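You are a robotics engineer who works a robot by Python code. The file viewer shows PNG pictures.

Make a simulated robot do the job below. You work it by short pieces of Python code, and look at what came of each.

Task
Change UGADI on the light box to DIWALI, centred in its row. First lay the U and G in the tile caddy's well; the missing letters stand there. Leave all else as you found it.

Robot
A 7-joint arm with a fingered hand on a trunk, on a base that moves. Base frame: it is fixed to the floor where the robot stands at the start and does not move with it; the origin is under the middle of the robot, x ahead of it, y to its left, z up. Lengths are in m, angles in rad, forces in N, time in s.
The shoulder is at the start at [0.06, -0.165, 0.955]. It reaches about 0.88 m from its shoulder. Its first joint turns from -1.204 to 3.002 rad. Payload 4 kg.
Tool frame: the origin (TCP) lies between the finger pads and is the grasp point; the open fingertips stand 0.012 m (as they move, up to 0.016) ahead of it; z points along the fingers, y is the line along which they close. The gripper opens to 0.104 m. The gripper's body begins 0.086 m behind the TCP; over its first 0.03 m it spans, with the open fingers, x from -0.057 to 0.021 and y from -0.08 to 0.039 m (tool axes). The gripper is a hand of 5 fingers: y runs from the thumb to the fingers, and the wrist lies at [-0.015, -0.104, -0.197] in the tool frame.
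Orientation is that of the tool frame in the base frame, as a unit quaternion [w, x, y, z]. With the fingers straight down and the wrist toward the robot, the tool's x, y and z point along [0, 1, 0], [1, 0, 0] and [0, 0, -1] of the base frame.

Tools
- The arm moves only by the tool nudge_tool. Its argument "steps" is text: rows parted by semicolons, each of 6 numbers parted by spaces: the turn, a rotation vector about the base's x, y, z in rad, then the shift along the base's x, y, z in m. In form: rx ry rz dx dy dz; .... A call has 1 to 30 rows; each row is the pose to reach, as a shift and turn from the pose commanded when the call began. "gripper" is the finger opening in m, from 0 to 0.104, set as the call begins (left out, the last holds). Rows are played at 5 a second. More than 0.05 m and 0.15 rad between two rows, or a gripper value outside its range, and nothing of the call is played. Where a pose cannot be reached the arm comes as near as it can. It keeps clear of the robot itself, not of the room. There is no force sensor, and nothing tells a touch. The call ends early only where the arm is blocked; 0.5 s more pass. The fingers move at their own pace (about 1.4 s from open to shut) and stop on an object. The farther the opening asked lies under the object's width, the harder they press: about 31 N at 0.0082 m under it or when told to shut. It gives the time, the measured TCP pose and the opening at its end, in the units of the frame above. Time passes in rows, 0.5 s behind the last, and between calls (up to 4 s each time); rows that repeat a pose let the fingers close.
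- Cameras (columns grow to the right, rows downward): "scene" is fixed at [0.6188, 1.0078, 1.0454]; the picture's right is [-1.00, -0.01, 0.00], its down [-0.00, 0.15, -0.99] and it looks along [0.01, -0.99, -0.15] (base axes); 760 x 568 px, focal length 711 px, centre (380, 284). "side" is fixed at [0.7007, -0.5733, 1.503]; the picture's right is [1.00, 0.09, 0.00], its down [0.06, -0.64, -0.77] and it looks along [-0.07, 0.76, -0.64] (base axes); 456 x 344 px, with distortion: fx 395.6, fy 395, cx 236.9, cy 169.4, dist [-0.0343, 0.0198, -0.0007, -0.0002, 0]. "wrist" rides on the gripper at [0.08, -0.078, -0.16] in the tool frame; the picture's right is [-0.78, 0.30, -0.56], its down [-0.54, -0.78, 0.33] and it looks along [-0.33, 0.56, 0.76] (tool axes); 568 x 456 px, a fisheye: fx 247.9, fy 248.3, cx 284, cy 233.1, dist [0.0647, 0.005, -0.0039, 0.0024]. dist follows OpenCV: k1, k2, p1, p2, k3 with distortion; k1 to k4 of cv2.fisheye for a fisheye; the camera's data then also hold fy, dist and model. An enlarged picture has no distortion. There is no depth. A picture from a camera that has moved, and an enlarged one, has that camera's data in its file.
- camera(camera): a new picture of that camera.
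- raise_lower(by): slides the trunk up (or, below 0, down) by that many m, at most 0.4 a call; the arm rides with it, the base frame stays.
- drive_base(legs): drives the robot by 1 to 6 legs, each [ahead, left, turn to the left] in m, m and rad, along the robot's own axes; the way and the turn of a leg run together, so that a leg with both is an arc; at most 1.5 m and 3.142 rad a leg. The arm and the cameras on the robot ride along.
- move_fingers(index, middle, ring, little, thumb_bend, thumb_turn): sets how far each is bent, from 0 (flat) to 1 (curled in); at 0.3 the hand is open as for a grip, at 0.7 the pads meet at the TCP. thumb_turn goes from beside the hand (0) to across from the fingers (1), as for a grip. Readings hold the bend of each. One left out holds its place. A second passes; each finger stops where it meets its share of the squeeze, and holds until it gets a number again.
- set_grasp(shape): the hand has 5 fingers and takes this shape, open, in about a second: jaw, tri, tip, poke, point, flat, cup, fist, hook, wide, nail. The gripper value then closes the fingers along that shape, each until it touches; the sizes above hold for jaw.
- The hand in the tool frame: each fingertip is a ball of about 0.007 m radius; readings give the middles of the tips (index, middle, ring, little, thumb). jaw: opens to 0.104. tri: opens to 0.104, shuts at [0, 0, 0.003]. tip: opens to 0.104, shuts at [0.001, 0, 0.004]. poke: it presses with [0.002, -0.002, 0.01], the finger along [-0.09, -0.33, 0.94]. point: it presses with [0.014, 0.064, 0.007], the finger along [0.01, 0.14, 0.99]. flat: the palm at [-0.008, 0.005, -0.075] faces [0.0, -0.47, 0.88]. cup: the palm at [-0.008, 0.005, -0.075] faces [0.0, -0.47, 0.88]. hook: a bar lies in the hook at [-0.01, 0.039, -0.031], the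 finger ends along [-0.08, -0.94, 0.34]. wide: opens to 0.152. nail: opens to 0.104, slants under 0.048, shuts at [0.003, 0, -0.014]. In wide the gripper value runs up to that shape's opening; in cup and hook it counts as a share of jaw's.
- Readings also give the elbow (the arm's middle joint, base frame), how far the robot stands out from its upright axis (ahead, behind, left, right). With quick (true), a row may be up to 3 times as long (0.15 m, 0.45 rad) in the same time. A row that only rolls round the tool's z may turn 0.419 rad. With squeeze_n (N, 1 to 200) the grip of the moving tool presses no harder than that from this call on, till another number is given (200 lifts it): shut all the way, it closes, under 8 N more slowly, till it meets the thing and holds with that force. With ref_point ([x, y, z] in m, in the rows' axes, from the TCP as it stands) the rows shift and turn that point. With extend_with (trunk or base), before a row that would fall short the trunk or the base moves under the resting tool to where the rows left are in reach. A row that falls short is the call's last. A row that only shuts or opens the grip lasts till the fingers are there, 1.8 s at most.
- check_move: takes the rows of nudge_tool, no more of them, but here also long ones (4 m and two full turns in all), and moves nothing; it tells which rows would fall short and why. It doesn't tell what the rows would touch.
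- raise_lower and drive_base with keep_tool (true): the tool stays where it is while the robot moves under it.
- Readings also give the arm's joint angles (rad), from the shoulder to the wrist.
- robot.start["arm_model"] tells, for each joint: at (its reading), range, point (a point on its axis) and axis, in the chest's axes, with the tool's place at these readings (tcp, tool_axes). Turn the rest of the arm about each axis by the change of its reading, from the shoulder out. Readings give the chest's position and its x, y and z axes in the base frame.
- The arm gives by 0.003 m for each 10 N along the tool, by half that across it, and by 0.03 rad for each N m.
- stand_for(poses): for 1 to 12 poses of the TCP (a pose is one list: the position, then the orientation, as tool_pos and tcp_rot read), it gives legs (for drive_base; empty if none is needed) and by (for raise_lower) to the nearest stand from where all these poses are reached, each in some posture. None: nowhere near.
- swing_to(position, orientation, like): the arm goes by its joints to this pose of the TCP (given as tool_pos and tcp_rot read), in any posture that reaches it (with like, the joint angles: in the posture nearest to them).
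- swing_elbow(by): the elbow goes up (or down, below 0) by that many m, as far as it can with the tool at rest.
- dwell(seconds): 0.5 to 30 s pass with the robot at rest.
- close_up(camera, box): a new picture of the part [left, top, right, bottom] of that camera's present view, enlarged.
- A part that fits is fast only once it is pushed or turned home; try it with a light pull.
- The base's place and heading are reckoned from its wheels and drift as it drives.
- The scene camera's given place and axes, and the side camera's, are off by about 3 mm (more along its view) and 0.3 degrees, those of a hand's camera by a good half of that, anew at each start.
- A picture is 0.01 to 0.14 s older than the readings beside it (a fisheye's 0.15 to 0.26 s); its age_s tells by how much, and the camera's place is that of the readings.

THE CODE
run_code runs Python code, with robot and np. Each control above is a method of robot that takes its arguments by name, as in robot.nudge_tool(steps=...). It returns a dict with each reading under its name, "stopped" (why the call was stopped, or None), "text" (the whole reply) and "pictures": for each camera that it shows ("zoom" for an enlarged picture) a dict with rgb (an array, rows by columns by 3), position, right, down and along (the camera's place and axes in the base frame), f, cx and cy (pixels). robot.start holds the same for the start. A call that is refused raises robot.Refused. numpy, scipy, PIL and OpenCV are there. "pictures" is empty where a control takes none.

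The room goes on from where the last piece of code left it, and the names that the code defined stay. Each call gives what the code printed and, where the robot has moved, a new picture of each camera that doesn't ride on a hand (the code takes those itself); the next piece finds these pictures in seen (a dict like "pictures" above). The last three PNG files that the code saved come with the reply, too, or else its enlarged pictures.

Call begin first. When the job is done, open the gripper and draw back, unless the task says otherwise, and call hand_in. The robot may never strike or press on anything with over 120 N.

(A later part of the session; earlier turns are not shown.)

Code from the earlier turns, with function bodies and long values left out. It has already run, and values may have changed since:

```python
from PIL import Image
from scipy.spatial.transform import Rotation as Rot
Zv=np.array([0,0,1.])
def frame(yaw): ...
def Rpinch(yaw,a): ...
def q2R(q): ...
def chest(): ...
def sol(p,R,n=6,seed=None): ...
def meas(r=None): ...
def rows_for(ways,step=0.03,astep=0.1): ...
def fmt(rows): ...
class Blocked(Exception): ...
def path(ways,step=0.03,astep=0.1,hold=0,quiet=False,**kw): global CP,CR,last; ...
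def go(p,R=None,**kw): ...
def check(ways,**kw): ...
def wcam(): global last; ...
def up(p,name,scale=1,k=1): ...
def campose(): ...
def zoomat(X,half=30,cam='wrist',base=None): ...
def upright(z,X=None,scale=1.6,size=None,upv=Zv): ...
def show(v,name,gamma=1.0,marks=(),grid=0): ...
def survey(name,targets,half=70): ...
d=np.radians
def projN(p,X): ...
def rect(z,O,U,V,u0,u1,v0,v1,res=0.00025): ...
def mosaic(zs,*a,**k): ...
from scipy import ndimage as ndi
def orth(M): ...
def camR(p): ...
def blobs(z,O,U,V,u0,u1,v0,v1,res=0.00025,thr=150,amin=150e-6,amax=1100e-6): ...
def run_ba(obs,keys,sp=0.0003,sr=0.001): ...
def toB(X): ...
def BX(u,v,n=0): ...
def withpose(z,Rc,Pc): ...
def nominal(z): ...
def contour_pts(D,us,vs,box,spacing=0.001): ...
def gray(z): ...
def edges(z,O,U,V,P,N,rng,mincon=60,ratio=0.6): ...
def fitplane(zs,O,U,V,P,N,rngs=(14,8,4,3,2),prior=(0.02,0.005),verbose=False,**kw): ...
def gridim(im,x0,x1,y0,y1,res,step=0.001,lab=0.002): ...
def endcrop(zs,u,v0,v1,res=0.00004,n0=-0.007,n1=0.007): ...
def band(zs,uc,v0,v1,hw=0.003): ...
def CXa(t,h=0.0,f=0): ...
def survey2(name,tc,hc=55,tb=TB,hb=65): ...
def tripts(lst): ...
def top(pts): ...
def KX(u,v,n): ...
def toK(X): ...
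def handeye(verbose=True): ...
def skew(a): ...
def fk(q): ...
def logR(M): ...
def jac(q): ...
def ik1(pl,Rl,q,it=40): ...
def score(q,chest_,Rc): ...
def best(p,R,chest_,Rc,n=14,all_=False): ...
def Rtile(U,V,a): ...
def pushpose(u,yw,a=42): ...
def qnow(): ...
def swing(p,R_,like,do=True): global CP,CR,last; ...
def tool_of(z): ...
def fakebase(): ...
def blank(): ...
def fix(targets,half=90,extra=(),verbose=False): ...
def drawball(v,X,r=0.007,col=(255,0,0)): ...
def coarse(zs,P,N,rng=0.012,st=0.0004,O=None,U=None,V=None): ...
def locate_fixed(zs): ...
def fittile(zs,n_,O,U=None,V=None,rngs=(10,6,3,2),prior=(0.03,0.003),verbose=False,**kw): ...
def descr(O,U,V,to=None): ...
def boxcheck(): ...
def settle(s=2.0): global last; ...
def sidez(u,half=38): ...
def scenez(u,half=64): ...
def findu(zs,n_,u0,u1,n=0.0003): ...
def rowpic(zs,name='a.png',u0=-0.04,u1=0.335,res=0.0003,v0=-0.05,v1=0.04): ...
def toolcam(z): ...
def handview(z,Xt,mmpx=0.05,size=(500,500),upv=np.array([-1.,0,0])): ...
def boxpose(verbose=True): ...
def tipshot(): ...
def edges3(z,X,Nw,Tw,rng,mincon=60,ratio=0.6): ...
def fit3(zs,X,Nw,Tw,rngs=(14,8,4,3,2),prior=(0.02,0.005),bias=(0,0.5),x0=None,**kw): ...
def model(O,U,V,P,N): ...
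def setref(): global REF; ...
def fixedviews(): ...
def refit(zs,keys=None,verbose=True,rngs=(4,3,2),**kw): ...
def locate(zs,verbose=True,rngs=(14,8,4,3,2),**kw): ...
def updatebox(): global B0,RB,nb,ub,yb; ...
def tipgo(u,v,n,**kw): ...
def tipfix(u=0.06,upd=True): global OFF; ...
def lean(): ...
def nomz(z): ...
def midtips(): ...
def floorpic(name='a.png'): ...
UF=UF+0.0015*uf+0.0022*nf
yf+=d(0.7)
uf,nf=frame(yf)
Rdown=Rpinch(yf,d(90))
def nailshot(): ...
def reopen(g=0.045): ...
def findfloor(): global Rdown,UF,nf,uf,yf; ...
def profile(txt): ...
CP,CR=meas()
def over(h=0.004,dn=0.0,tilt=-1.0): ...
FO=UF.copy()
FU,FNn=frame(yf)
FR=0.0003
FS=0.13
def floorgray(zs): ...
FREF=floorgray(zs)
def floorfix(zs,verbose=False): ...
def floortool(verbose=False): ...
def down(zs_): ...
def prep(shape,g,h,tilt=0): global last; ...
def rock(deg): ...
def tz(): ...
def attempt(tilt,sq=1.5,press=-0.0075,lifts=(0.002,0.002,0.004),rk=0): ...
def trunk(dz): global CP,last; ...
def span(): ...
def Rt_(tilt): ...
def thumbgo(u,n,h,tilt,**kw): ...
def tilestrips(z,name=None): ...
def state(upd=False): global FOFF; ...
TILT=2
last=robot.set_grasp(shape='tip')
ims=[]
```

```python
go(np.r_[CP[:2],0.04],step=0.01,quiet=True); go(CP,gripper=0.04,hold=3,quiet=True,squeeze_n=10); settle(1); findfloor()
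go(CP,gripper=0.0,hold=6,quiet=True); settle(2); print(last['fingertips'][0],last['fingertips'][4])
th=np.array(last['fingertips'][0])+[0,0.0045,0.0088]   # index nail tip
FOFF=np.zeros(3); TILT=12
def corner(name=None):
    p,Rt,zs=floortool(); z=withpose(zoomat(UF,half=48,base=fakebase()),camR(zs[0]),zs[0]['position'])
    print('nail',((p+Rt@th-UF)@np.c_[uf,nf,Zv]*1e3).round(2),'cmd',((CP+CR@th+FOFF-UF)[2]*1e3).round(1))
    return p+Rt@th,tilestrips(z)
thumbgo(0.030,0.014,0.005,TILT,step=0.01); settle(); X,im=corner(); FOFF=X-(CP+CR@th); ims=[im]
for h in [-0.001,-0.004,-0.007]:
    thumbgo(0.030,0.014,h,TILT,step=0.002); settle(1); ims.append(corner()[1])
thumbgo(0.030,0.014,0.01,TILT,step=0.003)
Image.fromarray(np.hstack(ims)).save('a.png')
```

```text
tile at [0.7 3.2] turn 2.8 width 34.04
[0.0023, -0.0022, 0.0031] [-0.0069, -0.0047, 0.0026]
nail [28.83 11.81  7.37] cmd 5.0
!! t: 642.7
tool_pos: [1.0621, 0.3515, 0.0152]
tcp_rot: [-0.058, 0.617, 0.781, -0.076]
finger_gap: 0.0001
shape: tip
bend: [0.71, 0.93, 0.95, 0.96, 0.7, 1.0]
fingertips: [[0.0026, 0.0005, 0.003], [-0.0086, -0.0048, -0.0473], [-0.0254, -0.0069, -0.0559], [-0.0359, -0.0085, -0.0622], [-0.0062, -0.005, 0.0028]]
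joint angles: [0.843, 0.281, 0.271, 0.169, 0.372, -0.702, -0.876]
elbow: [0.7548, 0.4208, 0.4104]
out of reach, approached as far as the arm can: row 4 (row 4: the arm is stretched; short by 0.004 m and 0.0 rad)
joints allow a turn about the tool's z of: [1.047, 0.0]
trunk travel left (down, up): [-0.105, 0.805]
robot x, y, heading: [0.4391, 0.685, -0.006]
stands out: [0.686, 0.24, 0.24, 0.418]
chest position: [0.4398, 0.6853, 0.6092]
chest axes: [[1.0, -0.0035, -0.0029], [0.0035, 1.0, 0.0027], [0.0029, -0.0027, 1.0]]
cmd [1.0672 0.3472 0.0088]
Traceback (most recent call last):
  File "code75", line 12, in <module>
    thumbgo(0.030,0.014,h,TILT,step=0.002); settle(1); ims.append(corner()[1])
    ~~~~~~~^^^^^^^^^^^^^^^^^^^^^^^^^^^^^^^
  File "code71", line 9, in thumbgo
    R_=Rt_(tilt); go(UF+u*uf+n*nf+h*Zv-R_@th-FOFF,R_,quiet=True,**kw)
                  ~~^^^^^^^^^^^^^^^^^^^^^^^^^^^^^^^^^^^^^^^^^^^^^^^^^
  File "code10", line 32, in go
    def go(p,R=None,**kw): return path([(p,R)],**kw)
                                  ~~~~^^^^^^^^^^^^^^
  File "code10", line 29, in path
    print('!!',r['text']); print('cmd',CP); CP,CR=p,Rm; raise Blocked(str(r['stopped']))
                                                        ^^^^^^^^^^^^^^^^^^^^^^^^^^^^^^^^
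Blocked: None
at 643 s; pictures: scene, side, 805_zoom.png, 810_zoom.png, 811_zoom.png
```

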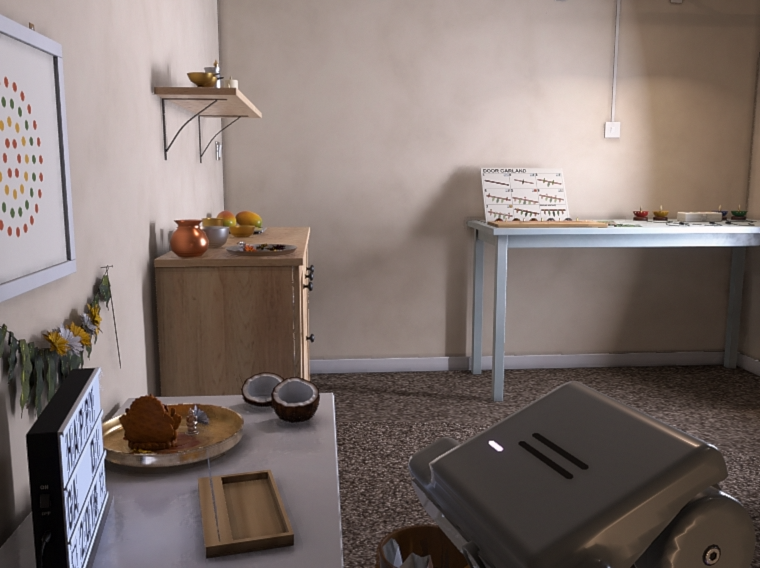

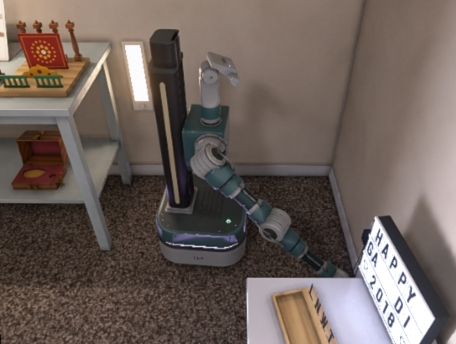

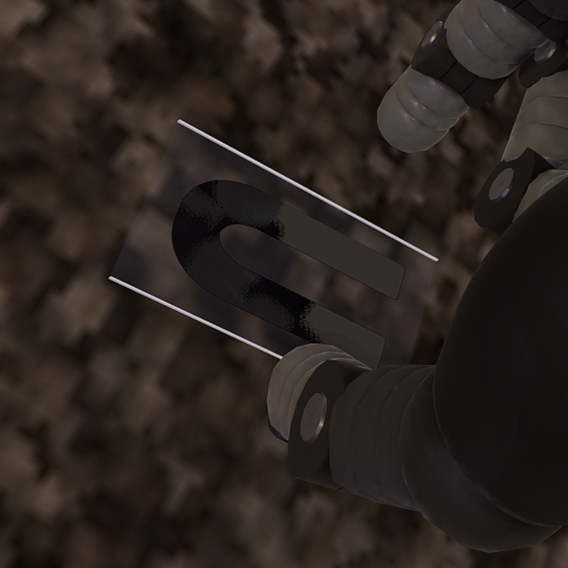

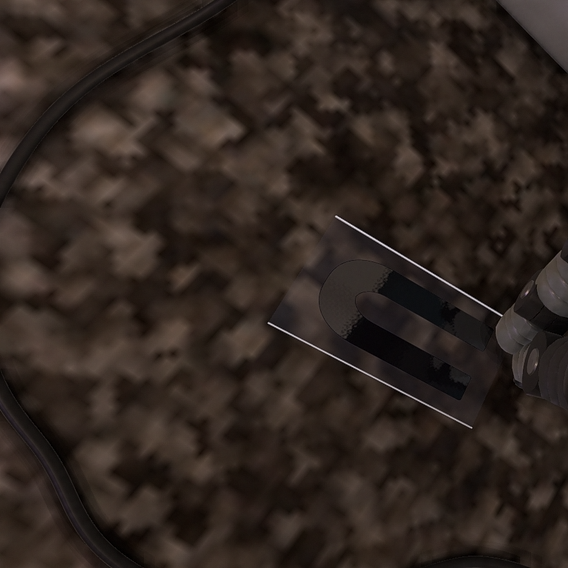

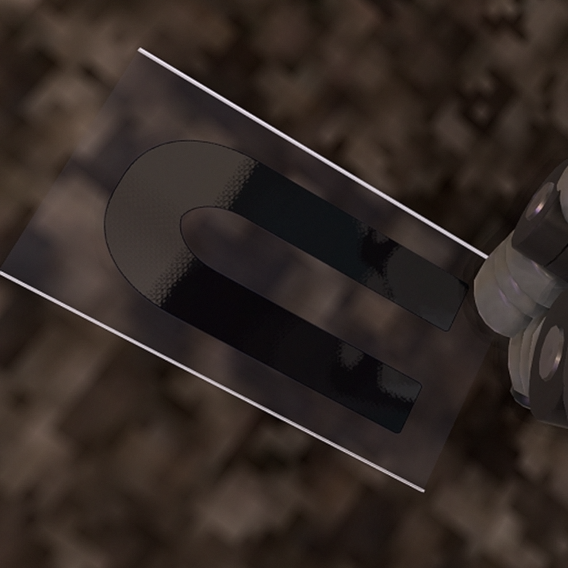

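```python
go(CP+0.09*Zv-0.10*nf+0.02*np.array([0,1,0]),Rdown,gripper=0.04,squeeze_n=5)
last=robot.drive_base(legs=[[0.07,0,0]]); STAND=3; last=robot.raise_lower(by=-0.03); CP,CR=meas(); print(last['tool_pos'],last['elbow'],last['robot x, y, heading'])
def newfloor():
    global FO,FU,FNn,FREF
    go(UF+0.06*Zv-0.03*nf+0.04*uf,Rdown); settle(); findfloor()
    FO=UF.copy(); FU,FNn=frame(yf)
    zs=[nomz(zoomat(FO+a*FU+b*FNn,half=70,base=fakebase())) for a,b in [(-0.03,0.02),(-0.05,-0.05),(0.02,0.04)]]
    FREF=floorgray(zs); Image.fromarray(gridim((255*(mosaic(zs,FO,FU,FNn,-FS,FS,-FS,FS,res=FR)/255.)**0.6).astype(np.uint8),-FS,FS,-FS,FS,FR,0.01,0.02)).save('b.png')
newfloor(); print(last['elbow'],UF,np.degrees(yf))
go(CP,gripper=0.0,hold=8,quiet=True,squeeze_n=4); settle(2); print(last['fingertips'][0],last['fingertips'][4])
th=np.array(last['fingertips'][0])+[0,0.0045,0.0088]; FOFF=np.zeros(3)
thumbgo(0.030,0.014,0.005,TILT,step=0.01); settle(); X,im=corner(); FOFF=X-(CP+CR@th); ims=[im]
for h in [-0.001,-0.004,-0.007]:
    thumbgo(0.030,0.014,h,TILT,step=0.002); settle(1); ims.append(corner()[1])
thumbgo(0.030,0.014,0.01,TILT,step=0.003)
Image.fromarray(np.hstack(ims)).save('a.png')
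```

```text
at [0.9636 0.3466 0.1059] err mm [-1.3 -1.2  0.7] rot [-0.     0.003  0.002] gap 0.0399 q [0.164, 0.244, 0.363, 1.442, 0.562, -1.166, -0.693] chest z 0.609
[1.0325, 0.3454, 0.1034] [0.6392, 0.432, 0.2867] [0.5071, 0.6849, -0.006]
at [1.025  0.3286 0.061 ] err mm [ 1.3 -1.2  1. ] rot [0.002 0.003 0.005] gap 0.0399 q [0.162, 0.264, 0.374, 1.286, 0.627, -1.051, -0.799] chest z 0.6092
tile at [0.3 0.2] turn 0.0 width 34.10
[0.6343, 0.4241, 0.2908] [1.0437 0.3756 0.    ] 13.706168864089392
[0.002, 0.0039, 0.0045] [-0.0011, -0.0074, 0.0027]
nail [30.31 14.74  5.81] cmd 5.0
nail [31.52 15.03  0.21] cmd -1.0
nail [31.84 15.87 -0.23] cmd -4.0
!! t: 668.9
tool_pos: [1.0641, 0.346, 0.0127]
tcp_rot: [-0.061, 0.615, 0.782, -0.081]
finger_gap: 0.0
shape: tip
bend: [0.71, 0.98, 1.0, 1.0, 0.7, 1.0]
fingertips: [[0.0018, 0.0008, 0.0032], [-0.008, -0.0033, -0.0555], [-0.0249, -0.0058, -0.0622], [-0.0373, -0.0073, -0.0672], [-0.0018, -0.0095, 0.0043]]
joint angles: [0.424, 0.26, 0.239, 0.866, 0.424, -0.988, -0.714]
elbow: [0.7184, 0.4285, 0.319]
joints allow a turn about the tool's z of: [1.745, -0.524]
trunk travel left (down, up): [-0.103, 0.807]
robot x, y, heading: [0.5073, 0.6849, -0.006]
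stands out: [0.619, 0.24, 0.24, 0.421]
chest position: [0.5087, 0.6849, 0.609]
chest axes: [[1.0, -0.0031, -0.0008], [0.0031, 1.0, 0.0018], [0.0008, -0.0018, 1.0]]
cmd [1.0588 0.3466 0.0069]
Traceback (most recent call last):
  File "code76", line 15, in <module>
    thumbgo(0.030,0.014,h,TILT,step=0.002); settle(1); ims.append(corner()[1])
    ~~~~~~~^^^^^^^^^^^^^^^^^^^^^^^^^^^^^^^
  File "code71", line 9, in thumbgo
    R_=Rt_(tilt); go(UF+u*uf+n*nf+h*Zv-R_@th-FOFF,R_,quiet=True,**kw)
                  ~~^^^^^^^^^^^^^^^^^^^^^^^^^^^^^^^^^^^^^^^^^^^^^^^^^
  File "code10", line 32, in go
    def go(p,R=None,**kw): return path([(p,R)],**kw)
                                  ~~~~^^^^^^^^^^^^^^
  File "code10", line 29, in path
    print('!!',r['text']); print('cmd',CP); CP,CR=p,Rm; raise Blocked(str(r['stopped']))
                                                        ^^^^^^^^^^^^^^^^^^^^^^^^^^^^^^^^
Blocked: None
at 669 s; pictures: scene, side, b.png
```

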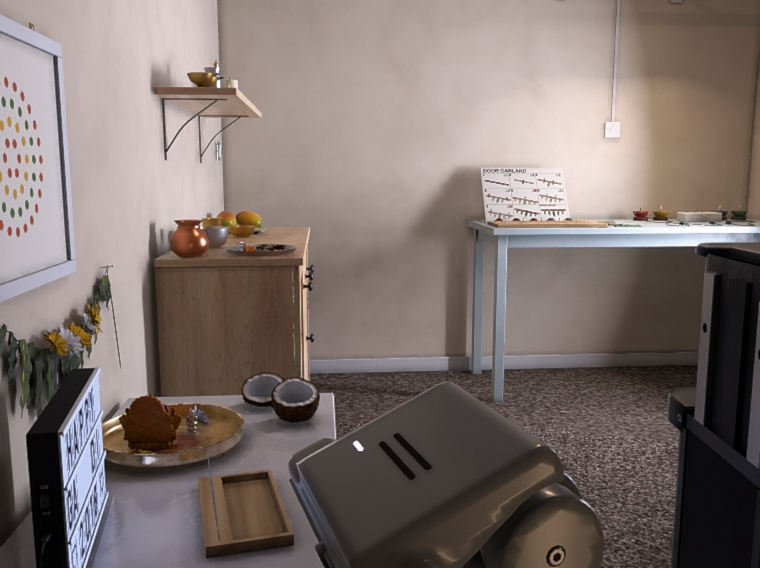

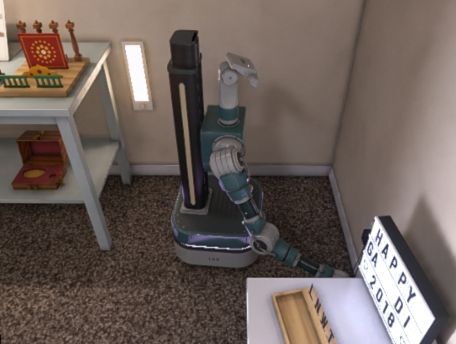

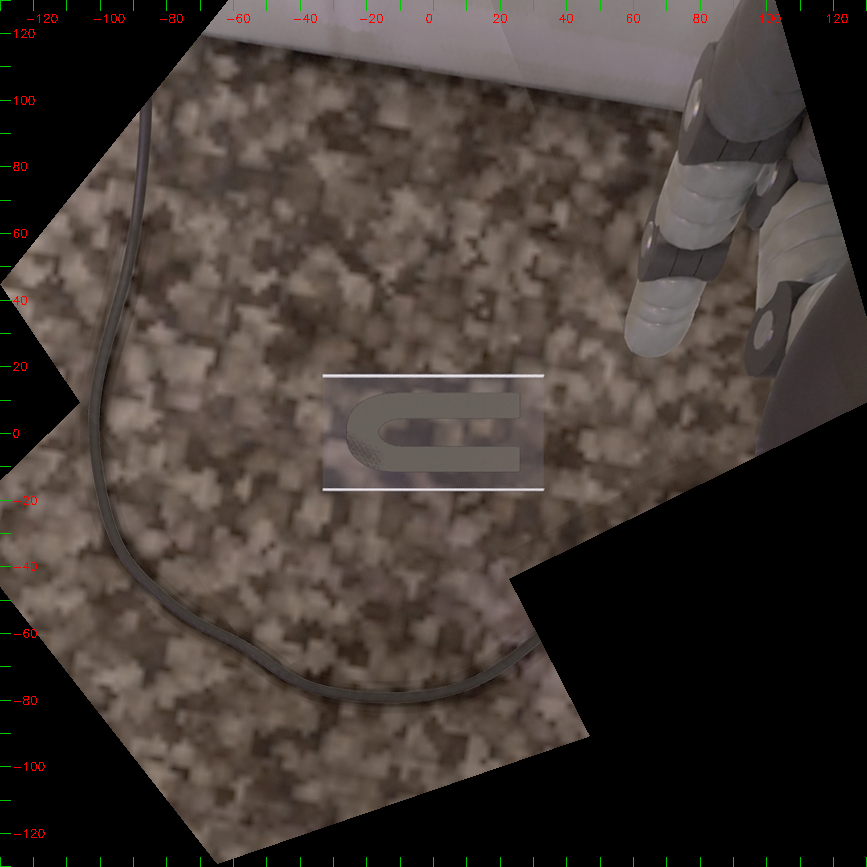

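```python
CR=Rt_(TILT); CP=UF+0.030*uf+0.014*nf-0.007*Zv-CR@th-FOFF; print(CP)
ims.append(corner()[1])
thumbgo(0.030,0.014,0.01,TILT,step=0.003); settle(1); ims.append(corner()[1])
Image.fromarray(np.vstack([np.hstack(ims[:3]),np.hstack(ims[3:]+[ims[0]*0])])).save('a.png')
def stripfit(im,res=0.0002,u0=-0.05,n1=0.05):
    g=im.astype(float).min(2); out=[]
    for n0 in (-0.017,0.017):
        for u in (-0.028,0.0,0.022):
            x=int((u-u0)/res); y=int((n1-n0)/res); pr=g[y-25:y+25,x-8:x+8].mean(1); w_=np.clip(pr-0.75*pr.max(),0,None)
            out.append((n1-(y-25+0.5+(w_*np.arange(50)).sum()/w_.sum())*res)*1e3)
    return np.array(out).round(2)
for im in ims: print(stripfit(im))
```

```text
[1.0588 0.3466 0.0069]
nail [32.16 17.45 -1.03] cmd -7.0
nail [30.72 13.54  8.76] cmd 10.0
[-17.11 -17.14 -17.16  16.98  16.96  16.94]
[-17.09 -17.1  -17.15  17.02  17.    16.97]
[-17.02 -17.07 -17.06  17.02  17.    16.95]
[-17.   -17.04 -17.04  17.02  17.    16.97]
[-17.1  -17.17 -17.2   16.99  16.93  16.89]
at 672 s; pictures: scene, side, a.png
```

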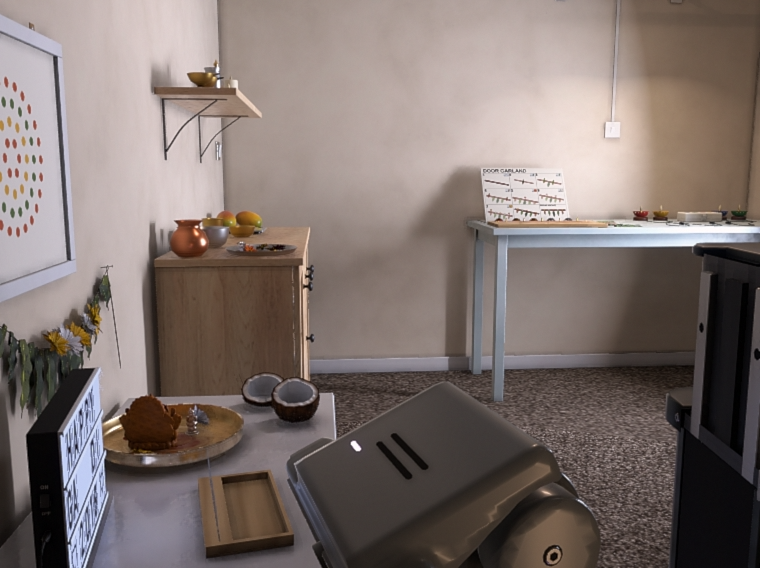

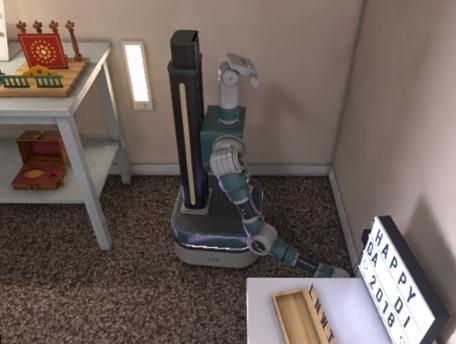

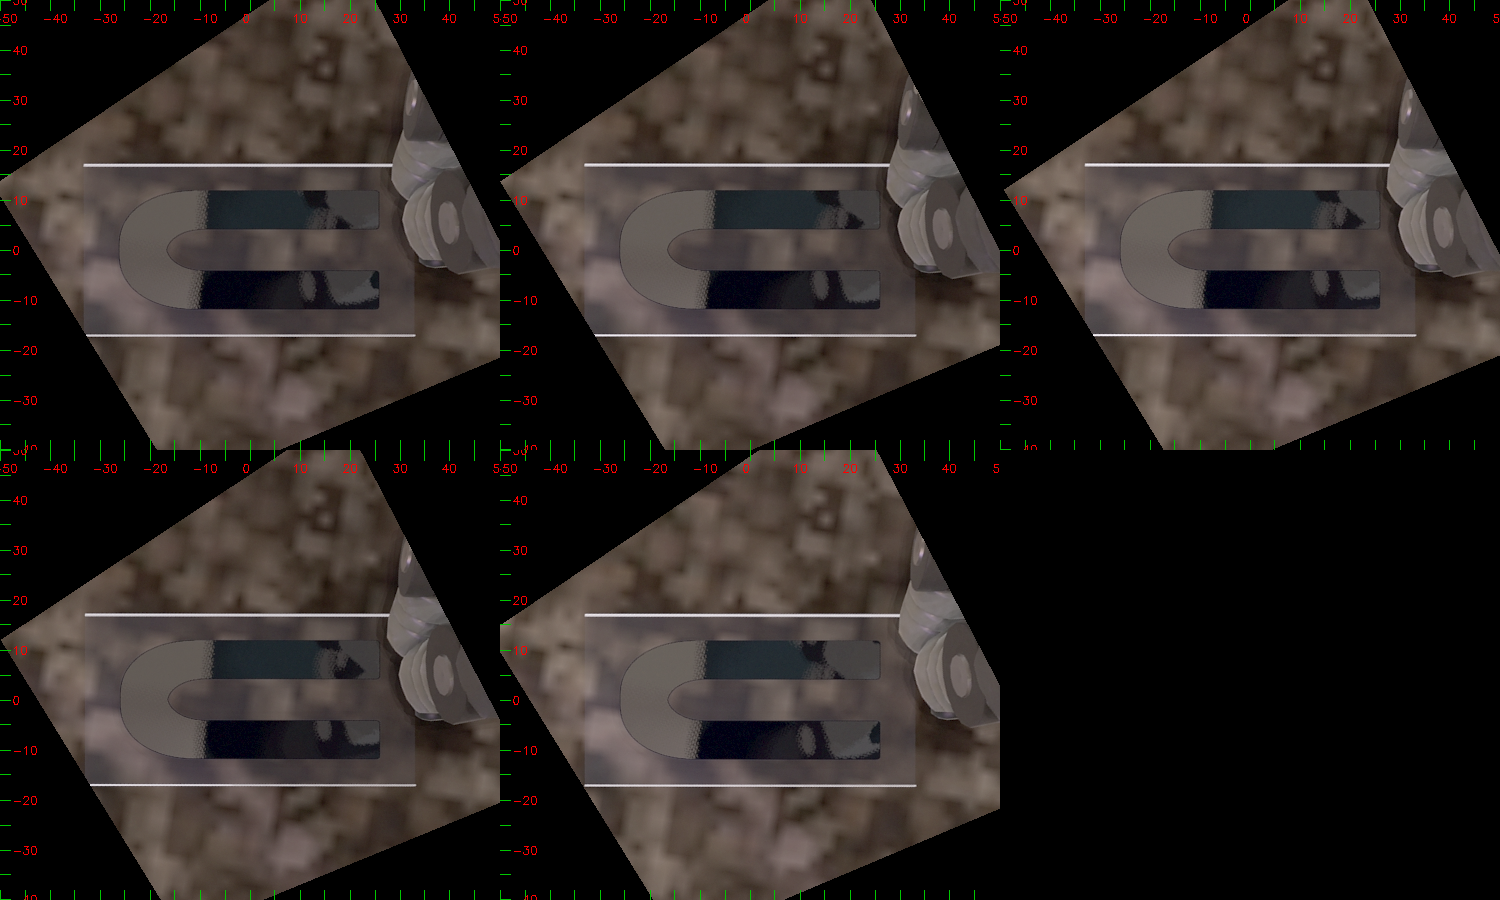

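```python
go(UF+0.10*Zv-0.08*nf,Rdown,gripper=0.04,squeeze_n=5,quiet=True)
last=robot.drive_base(legs=[[0.06,0,0]]); STAND=4; CP,CR=meas(); print(last['tool_pos'],last['elbow'],last['robot x, y, heading'])
newfloor()
prep('nail',0.038,0.002,0.5)
go(np.r_[CP[:2],-0.0068],step=0.002,quiet=True)
go(CP,gripper=0.0,squeeze_n=2,hold=10,quiet=True); print(last['finger_gap']); tz()
dy=d(62)-yf; Rz=Rot.from_rotvec([0,0,dy]).as_matrix(); sh=np.array([-0.008,0.008,0])
print(check([(UF+sh+Rz@(CP-UF),Rz@CR)]).split('\n')[0])
go(UF+sh+Rz@(CP-UF),Rz@CR,astep=0.04); print(last['finger_gap'],last['elbow'])
go(CP,gripper=0.045,hold=3,quiet=True,squeeze_n=5); go(CP+0.04*Zv,step=0.01,quiet=True)
UF=UF+sh; yf+=dy; uf,nf=frame(yf); settle(1); findfloor(); floorpic()
```

```text
[1.0267, 0.3571, 0.0994] [0.617, 0.3991, 0.2903] [0.5635, 0.6858, 0.005]
at [1.0219 0.3328 0.0606] err mm [-2.1  3.2  0.6] rot [0.001 0.002 0.002] gap 0.0409 q [-0.082, 0.377, 0.276, 1.494, 0.756, -0.976, -0.649] chest z 0.609
tile at [-0.1  0.1] turn -0.2 width 33.77
tile at [-0.   0.1] turn 0.1 width 33.75
tile at [0.7 1. ] turn 0.1 width 34.10
0.0
   true z -6.78 tilt 0.73
every row is in reach
at [ 1.0397  0.3846 -0.0057] err mm [1.1 1.6 1.1] rot [-0.003  0.001 -0.002] gap 0.0 q [0.244, 0.492, -0.101, 0.941, 1.222, -1.127, -1.578] chest z 0.6084
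0.0 [0.7186, 0.3612, 0.3207]
tile at [ -5.3 -14.1] turn -45.5 width 34.08
tips [array([-28.4,  39.8,  47.1]), array([15.9, -2.7, 49.1])] 0.0456 [0.61, 0.93, 0.95, 0.96, 0.4, 1.0]
at 703 s; pictures: scene, side, b.png, a.png
```

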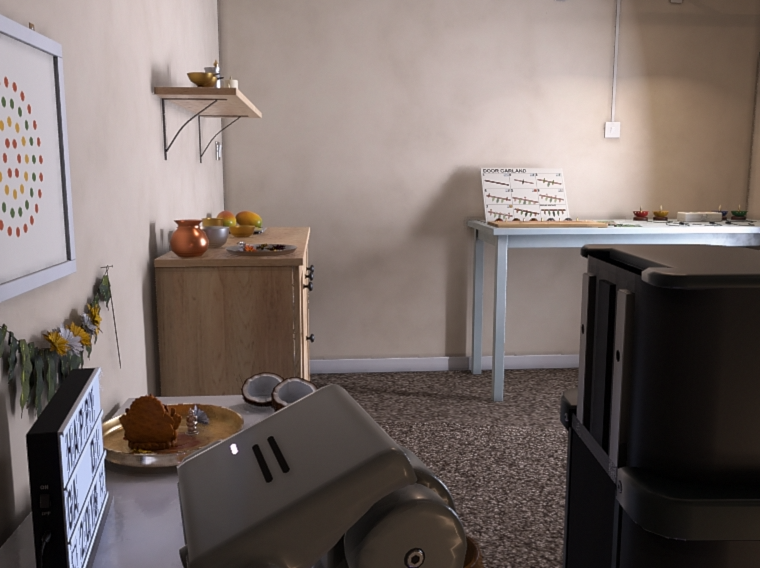

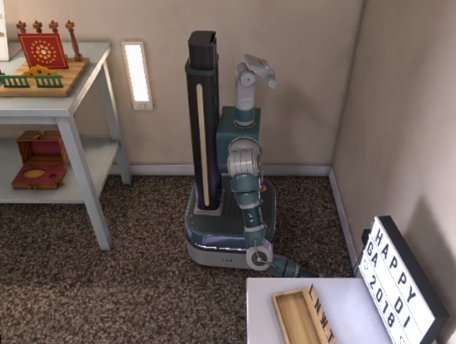

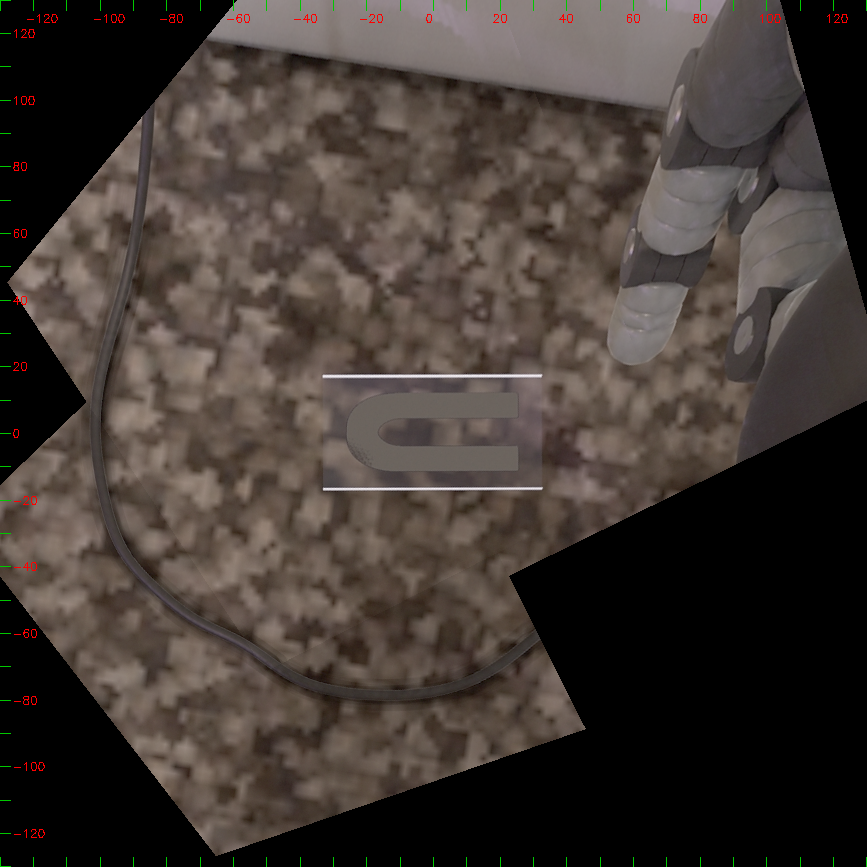

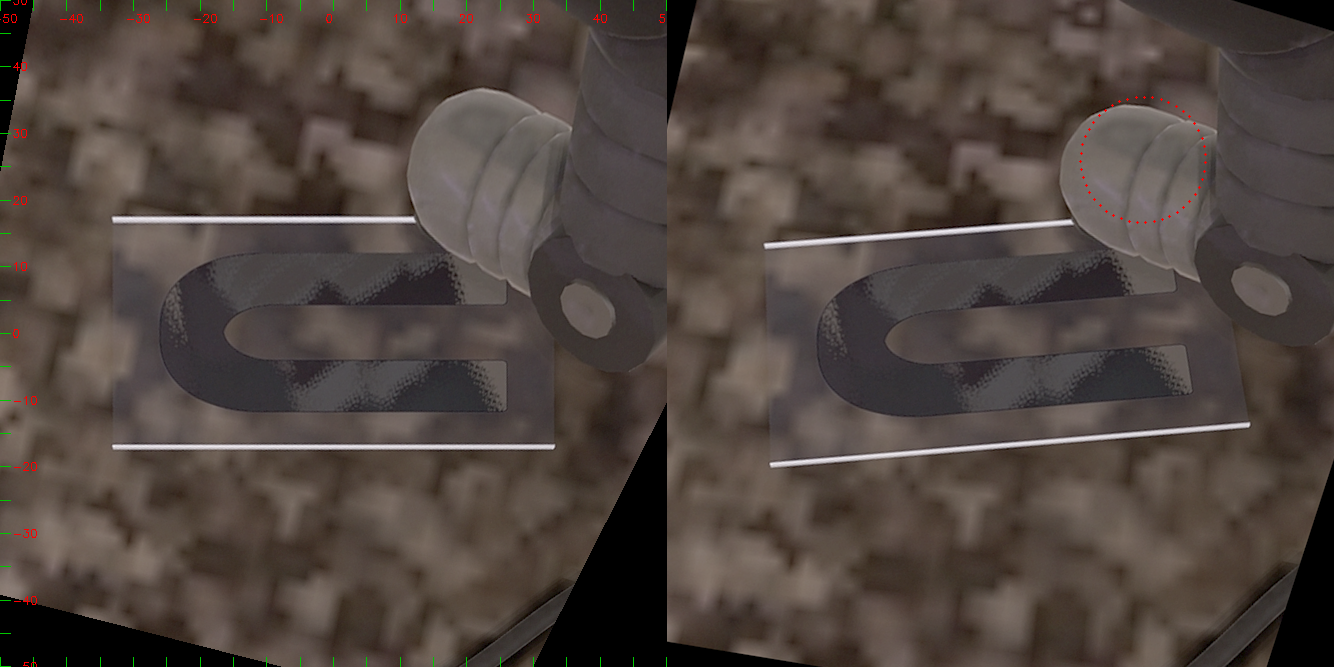

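```python
def findfloor(zcal=False):
    global UF,yf,uf,nf,Rdown
    z=nomz(zoomat(UF,half=60,base=fakebase())); res=0.0002
    im,ok,us,vs=rect(z,UF+0.0005*Zv,uf,nf,-0.06,0.06,-0.06,0.06,res=res)
    g=im.astype(float).min(2); m=(g>0.8*np.percentile(g,99.8))&ok
    lab,n=ndi.label(m,np.ones((3,3))); L=[]
    for i in range(1,n+1):
        yy,xx=np.nonzero(lab==i)
        if len(xx)<100: continue
        P=np.c_[us[xx],vs[yy]]; c=P.mean(0); _,sv,Vt=np.linalg.svd(P-c,full_matrices=False); t=Vt[0]*np.sign(Vt[0][0])
        s=(P-c)@t
        if np.ptp(s)>0.012 and sv[1]/np.sqrt(len(xx))<0.0006: L.append((np.ptp(s),c,t,c+t*s.min(),c+t*s.max()))
    L=sorted(L,key=lambda l:-l[0])[:2]; t=L[0][2]; nn=np.array([-t[1],t[0]]); wdt=abs((L[0][1]-L[1][1])@nn)
    cn=((L[0][1]+L[1][1])/2)@nn
    if L[0][0]>0.064: cu=(L[0][3]+L[0][4])@t/2
    else:
        camu=(z['position']-UF)@uf
        cu=(min(l[3]@t for l in L)+0.033) if camu<0 else (max(l[4]@t for l in L)-0.033)
    c=cu*t+cn*nn; print('tile at',(c*1e3).round(1),'turn %.1f width %.2f len %.1f'%(np.degrees(np.arctan2(t[1],t[0])),wdt*1e3,L[0][0]*1e3))
    UF=UF+c[0]*uf+c[1]*nf; yf+=np.arctan2(t[1],t[0]); uf,nf=frame(yf); Rdown=Rpinch(yf,d(90))
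def newfloor(R_=None,off=None):
    global FO,FU,FNn,FREF
    go(UF+0.06*Zv+(-0.03*nf+0.04*uf if off is None else off),Rdown if R_ is None else R_,quiet=True); settle(); findfloor()
    FO=UF.copy(); FU,FNn=frame(yf)
    zs=[nomz(zoomat(FO+a*FU+b*FNn,half=70,base=fakebase())) for a,b in [(-0.03,0.02),(-0.05,-0.05),(0.02,0.04),(0.03,-0.04)]]
    im=mosaic(zs,UF+0.0005*Zv,uf,nf,-0.05,0.05,-0.04,0.05,res=0.0002); s=stripfit(im); k=34.0/(s[3:].mean()-s[:3].mean())
    Pc=zs[0]['position']; Pn=UF+(Pc-UF)*k; print('scale',k,'dz',(Pn-Pc)[2]*1e3)
    zs=[withpose(z,camR(z),Pn) for z in zs]; FREF=floorgray(zs)
newfloor()
prep('nail',0.038,0.002,0.5); settle(); p,Rt,_=floortool(); dz=p[2]-CP[2]; print('dz',dz)
go(np.r_[CP[:2],-0.0066-dz],step=0.002,quiet=True)
go(CP,gripper=0.0,squeeze_n=2,hold=10,quiet=True); print(last['finger_gap']); tz()
if last['finger_gap']>0.026:
    dy=d(66)-yf; Rz=Rot.from_rotvec([0,0,dy]).as_matrix(); sh=np.array([-0.010,0.010,-0.0005])
    go(UF+sh+Rz@(CP-UF),Rz@CR,astep=0.04); print(last['finger_gap'],last['elbow'])
    go(CP,gripper=0.045,hold=3,quiet=True,squeeze_n=5); go(CP+0.04*Zv,step=0.01,quiet=True)
    sh[2]=0; UF=UF+sh; yf+=dy; uf,nf=frame(yf); settle(1); findfloor(); floorpic()
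```

```text
tile at [ 0.9 -0.3] turn 0.2 width 33.97 len 65.8
scale 1.0005885815185405 dz 0.1295052513422268
tile at [0.1 0. ] turn -0.0 width 34.04 len 66.0
tile at [-0.5  0.8] turn -0.1 width 33.91 len 62.6
dz 0.001082122698700812
0.016
   true z -6.12 tilt 0.47
at 723 s; pictures: scene, side, 891_zoom.png, 894_zoom.png, 897_zoom.png
```

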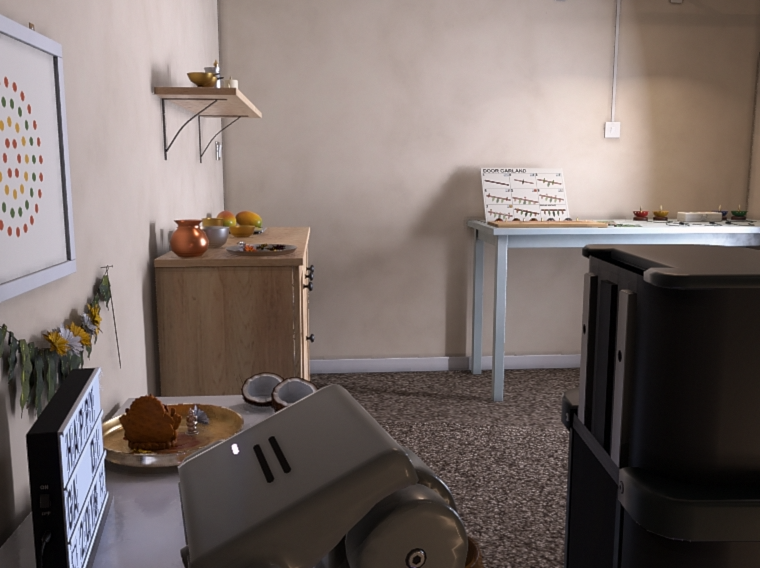

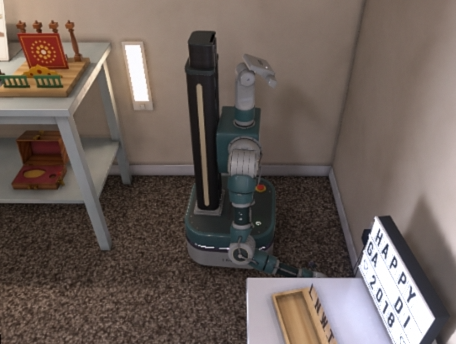

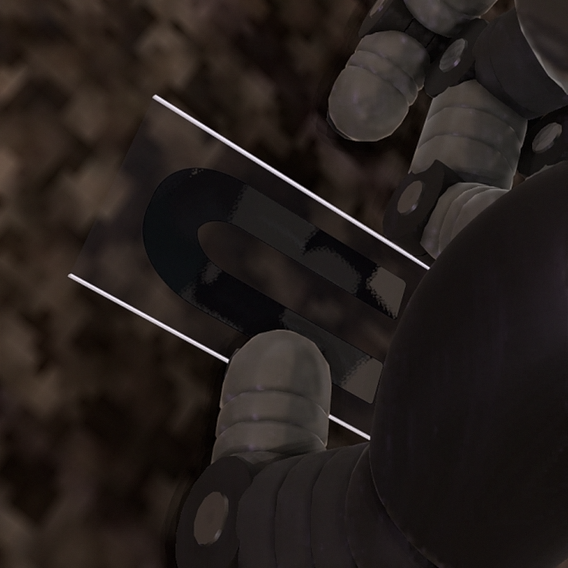

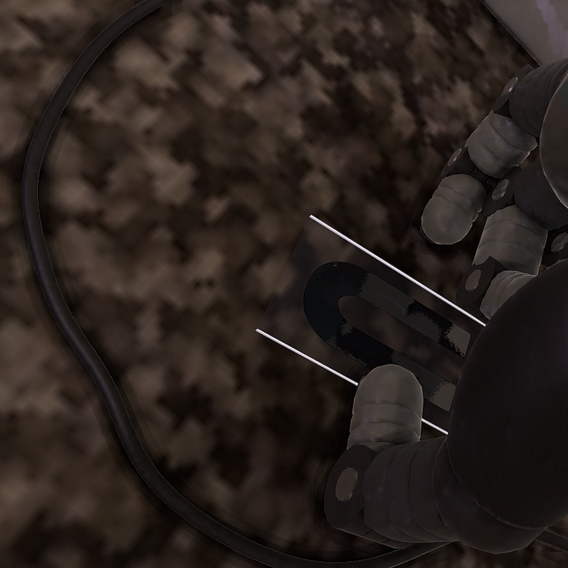

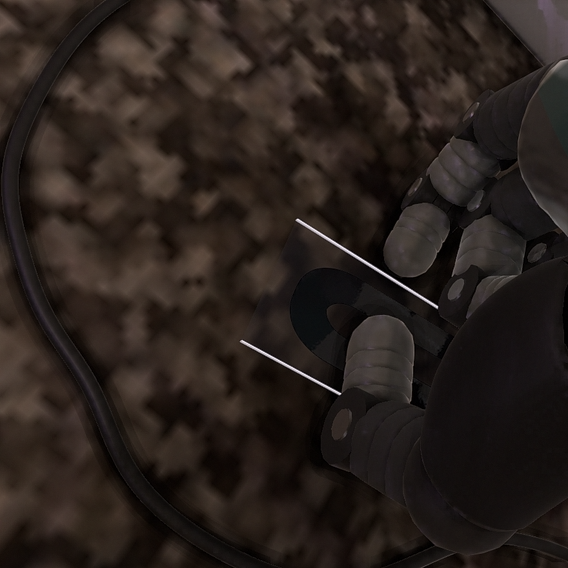

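```python
for tl,pz in [(-0.3,-0.0078),(-0.8,-0.0085)]:
    prep('nail',0.038,0.002,tl); settle(); p,Rt,_=floortool(); dz=p[2]-CP[2]
    go(np.r_[CP[:2],pz-dz],step=0.002,quiet=True)
    go(CP,gripper=0.0,squeeze_n=2.5,hold=10,quiet=True); print(last['finger_gap']); tz()
    if last['finger_gap']>0.027: break
if last['finger_gap']>0.027:
    dy=d(66)-yf; Rz=Rot.from_rotvec([0,0,dy]).as_matrix(); sh=np.array([-0.010,0.010,-0.0003])
    go(UF+sh+Rz@(CP-UF),Rz@CR,astep=0.04); print(last['finger_gap'],last['elbow'])
    go(CP,gripper=0.045,hold=3,quiet=True,squeeze_n=5); go(CP+0.04*Zv,step=0.01,quiet=True)
    sh[2]=0; UF=UF+sh; yf+=dy; uf,nf=frame(yf); settle(1); findfloor(); floorpic()
```

```text
tile at [ 1.1 -2.5] turn 0.1 width 33.92 len 65.6
tile at [-0.9 -0.3] turn 0.2 width 33.72 len 65.4
0.0301
   true z -5.82 tilt -0.32
at [ 1.017   0.3826 -0.007 ] err mm [2.6 0.6 2.9] rot [-0.002 -0.005 -0.002] gap 0.0301 q [0.192, 0.532, -0.129, 0.988, 1.292, -1.143, -1.635] chest z 0.6083
0.0301 [0.702, 0.3474, 0.3214]
tile at [1.6 3.2] turn -2.8 width 33.96 len 65.9
tips [array([-1.8, 27.1, 44.6]), array([  1. , -31.5,  44.9])] 0.0438 [0.62, 0.93, 0.95, 0.96, 0.4, 1.0]
at 751 s; pictures: scene, side, a.png
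```

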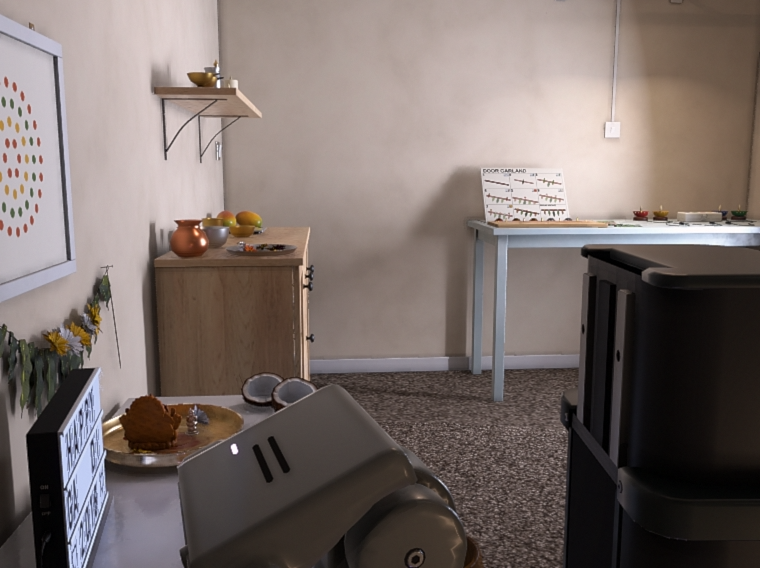

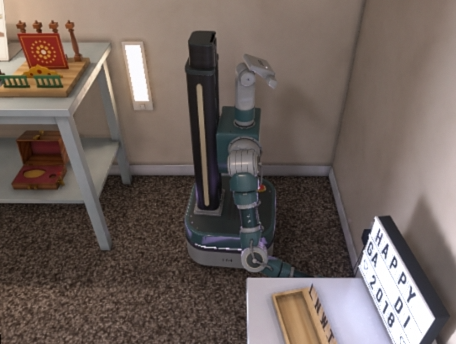

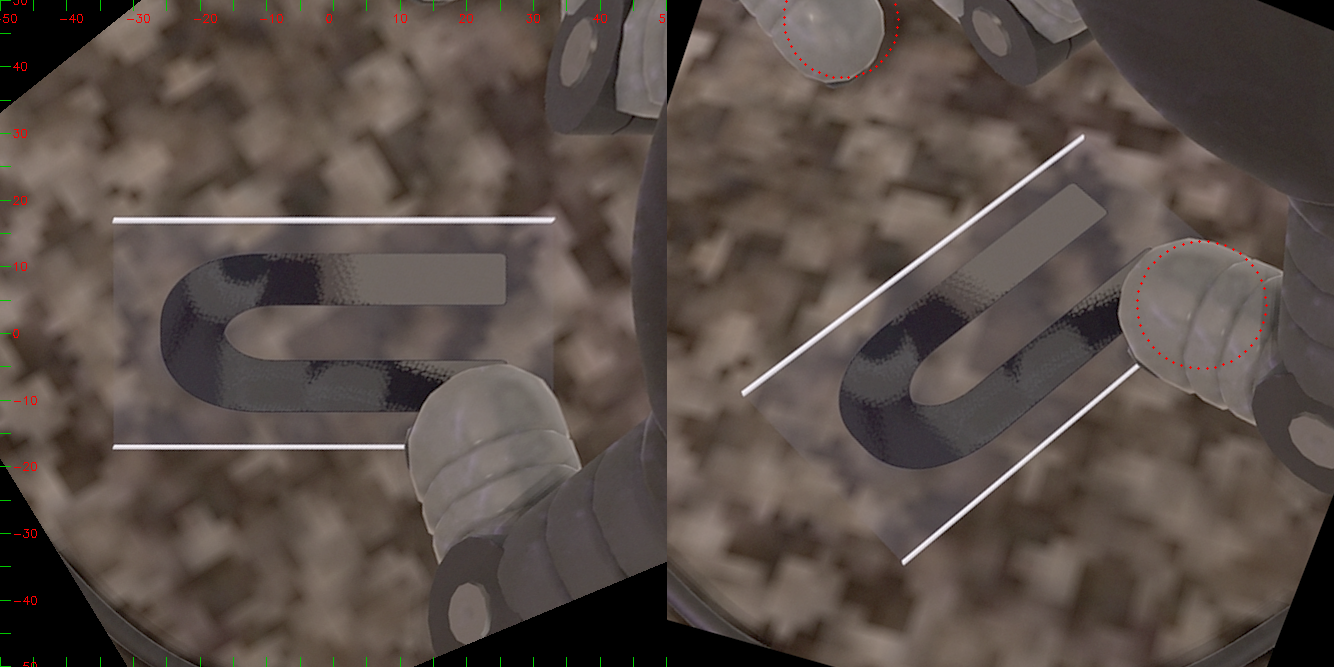

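```python
def overlen(h,tilt=0,dn=0):
    mt=midtips(); R_=Rpinch(yf-d(90),d(90))@Rot.from_rotvec([d(tilt),0,0]).as_matrix()
    p=UF-R_@[mt[0],mt[1],0.0]-FOFF+dn*uf; go(np.r_[p[:2],h-FOFF[2]],R_,step=0.01,quiet=True)
def floortool(verbose=False):
    pm,Rm=meas()
    zs=floorfix([nomz(zoomat(np.r_[(pm+0.03*Rm[:,0])[:2],0],half=90,base=fakebase()))],verbose); p,Rt=tool_of(zs[0]); return p,Rt,zs
def tiletrue():
    global UF,yf,uf,nf,Rdown
    p,Rt,zs=floortool(True); z=withpose(zoomat(UF,half=60,base=fakebase()),camR(zs[0]),zs[0]['position']); return p,Rt,z
FOFF=np.zeros(3); go(CP,gripper=0.06,hold=3,quiet=True); overlen(0.045); print(last['joint angles'],last['elbow'])
newfloor(CR,off=-0.02*uf-0.03*nf)
overlen(0.012); settle(3); p,Rt,z=tiletrue(); FOFF=p-CP; print(FOFF*1e3,last['finger_gap'],last['fingertips'][0],last['fingertips'][4])
overlen(0.007); settle(); p,Rt,z=tiletrue(); FOFF=p-CP
def lenpic(z):
    return gridim((255*(mosaic([z],UF+0.0005*Zv,-nf,uf,-0.03,0.03,-0.05,0.05,res=0.00016)/255.)**0.6).astype(np.uint8),-0.03,0.03,-0.05,0.05,0.00016,0.005,0.01)
Image.fromarray(lenpic(z)).save('a.png')
f_=np.array(last['fingertips']); print([((p+Rt@f_[i]-UF)@np.c_[-nf,uf,Zv]*1e3).round(1) for i in (0,4)])
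```

```text
[-0.145, 0.353, -0.045, 1.653, -0.052, -0.953, 0.684] [0.599, 0.4067, 0.2903]
tile at [ 1.6 -2.1] turn 0.0 width 34.26 len 66.6
scale 0.9927007299270073 dz -1.611959091331605
floor pts 162 med 0.21
[0.5374 1.7008 1.4462] 0.0598 [0.0001, 0.0373, -0.0052] [-0.0007, -0.0385, -0.006]
floor pts 143 med 0.21
[array([ 0.3, 38.9, 11.3]), array([  0.9, -36.9,  12.2])]
at 767 s; pictures: scene, side, a.png
```

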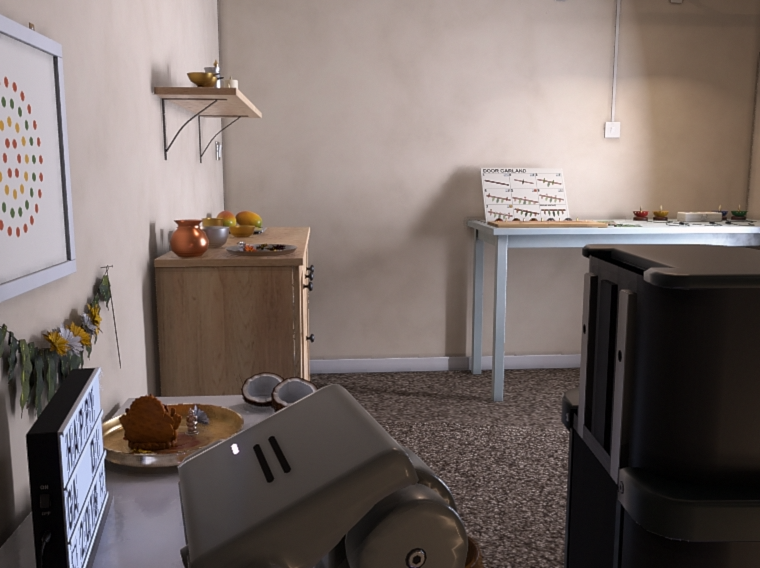

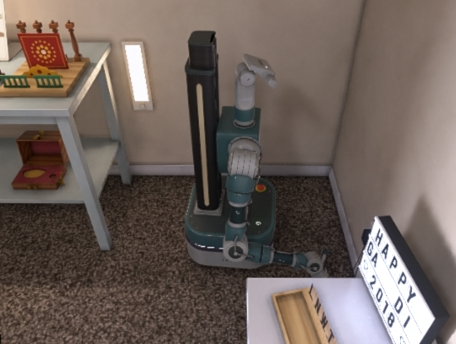

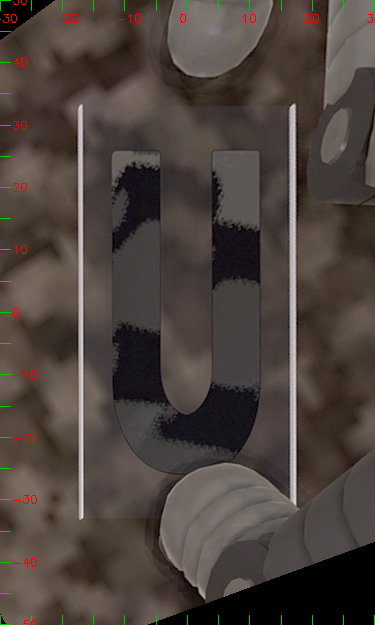

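```python
def nailshot():
    pm,Rm=meas(); Xt=np.array([0,0,0.0]); z=zoomat(pm+Rm@Xt,half=66,base=fakebase())
    v=handview(z,Xt,mmpx=0.16,size=(620,500),upv=np.array([0,0,-1.])); 
    print('z %.1f'%(pm[2]*1e3),'cmd %.1f'%(CP[2]*1e3),last['fingertips'][0],last['fingertips'][4],last['finger_gap'])
    return (255*(v['rgb']/255.)**0.6).astype(np.uint8)
def sheet(ims,name='a.png'):
    ims=list(ims)
    while len(ims)%4: ims.append(ims[0]*0)
    a=np.vstack([np.hstack(ims[i:i+4]) for i in range(0,len(ims),4)]); im=Image.fromarray(a); im.resize((1860,int(im.height*1860/im.width))).save(name)
overlen(0.002,tilt=-0.5,dn=-0.0005); overlen(0.0,tilt=-0.5,dn=-0.0005)
go(CP,gripper=0.0,squeeze_n=3,hold=10,quiet=True); ims=[nailshot()]; tz()
for i in range(7):
    if last['finger_gap']<0.05: break
    trunk(0.0008); settle(1.5); ims.append(nailshot()); tz()
sheet(ims)
```

```text
z -0.8 cmd -0.6 [0.0053, 0.0043, -0.0135] [0.0029, -0.0083, -0.0143] 0.0
   true z 0.02 tilt -0.28
at 772 s; pictures: scene, side, a.png
```

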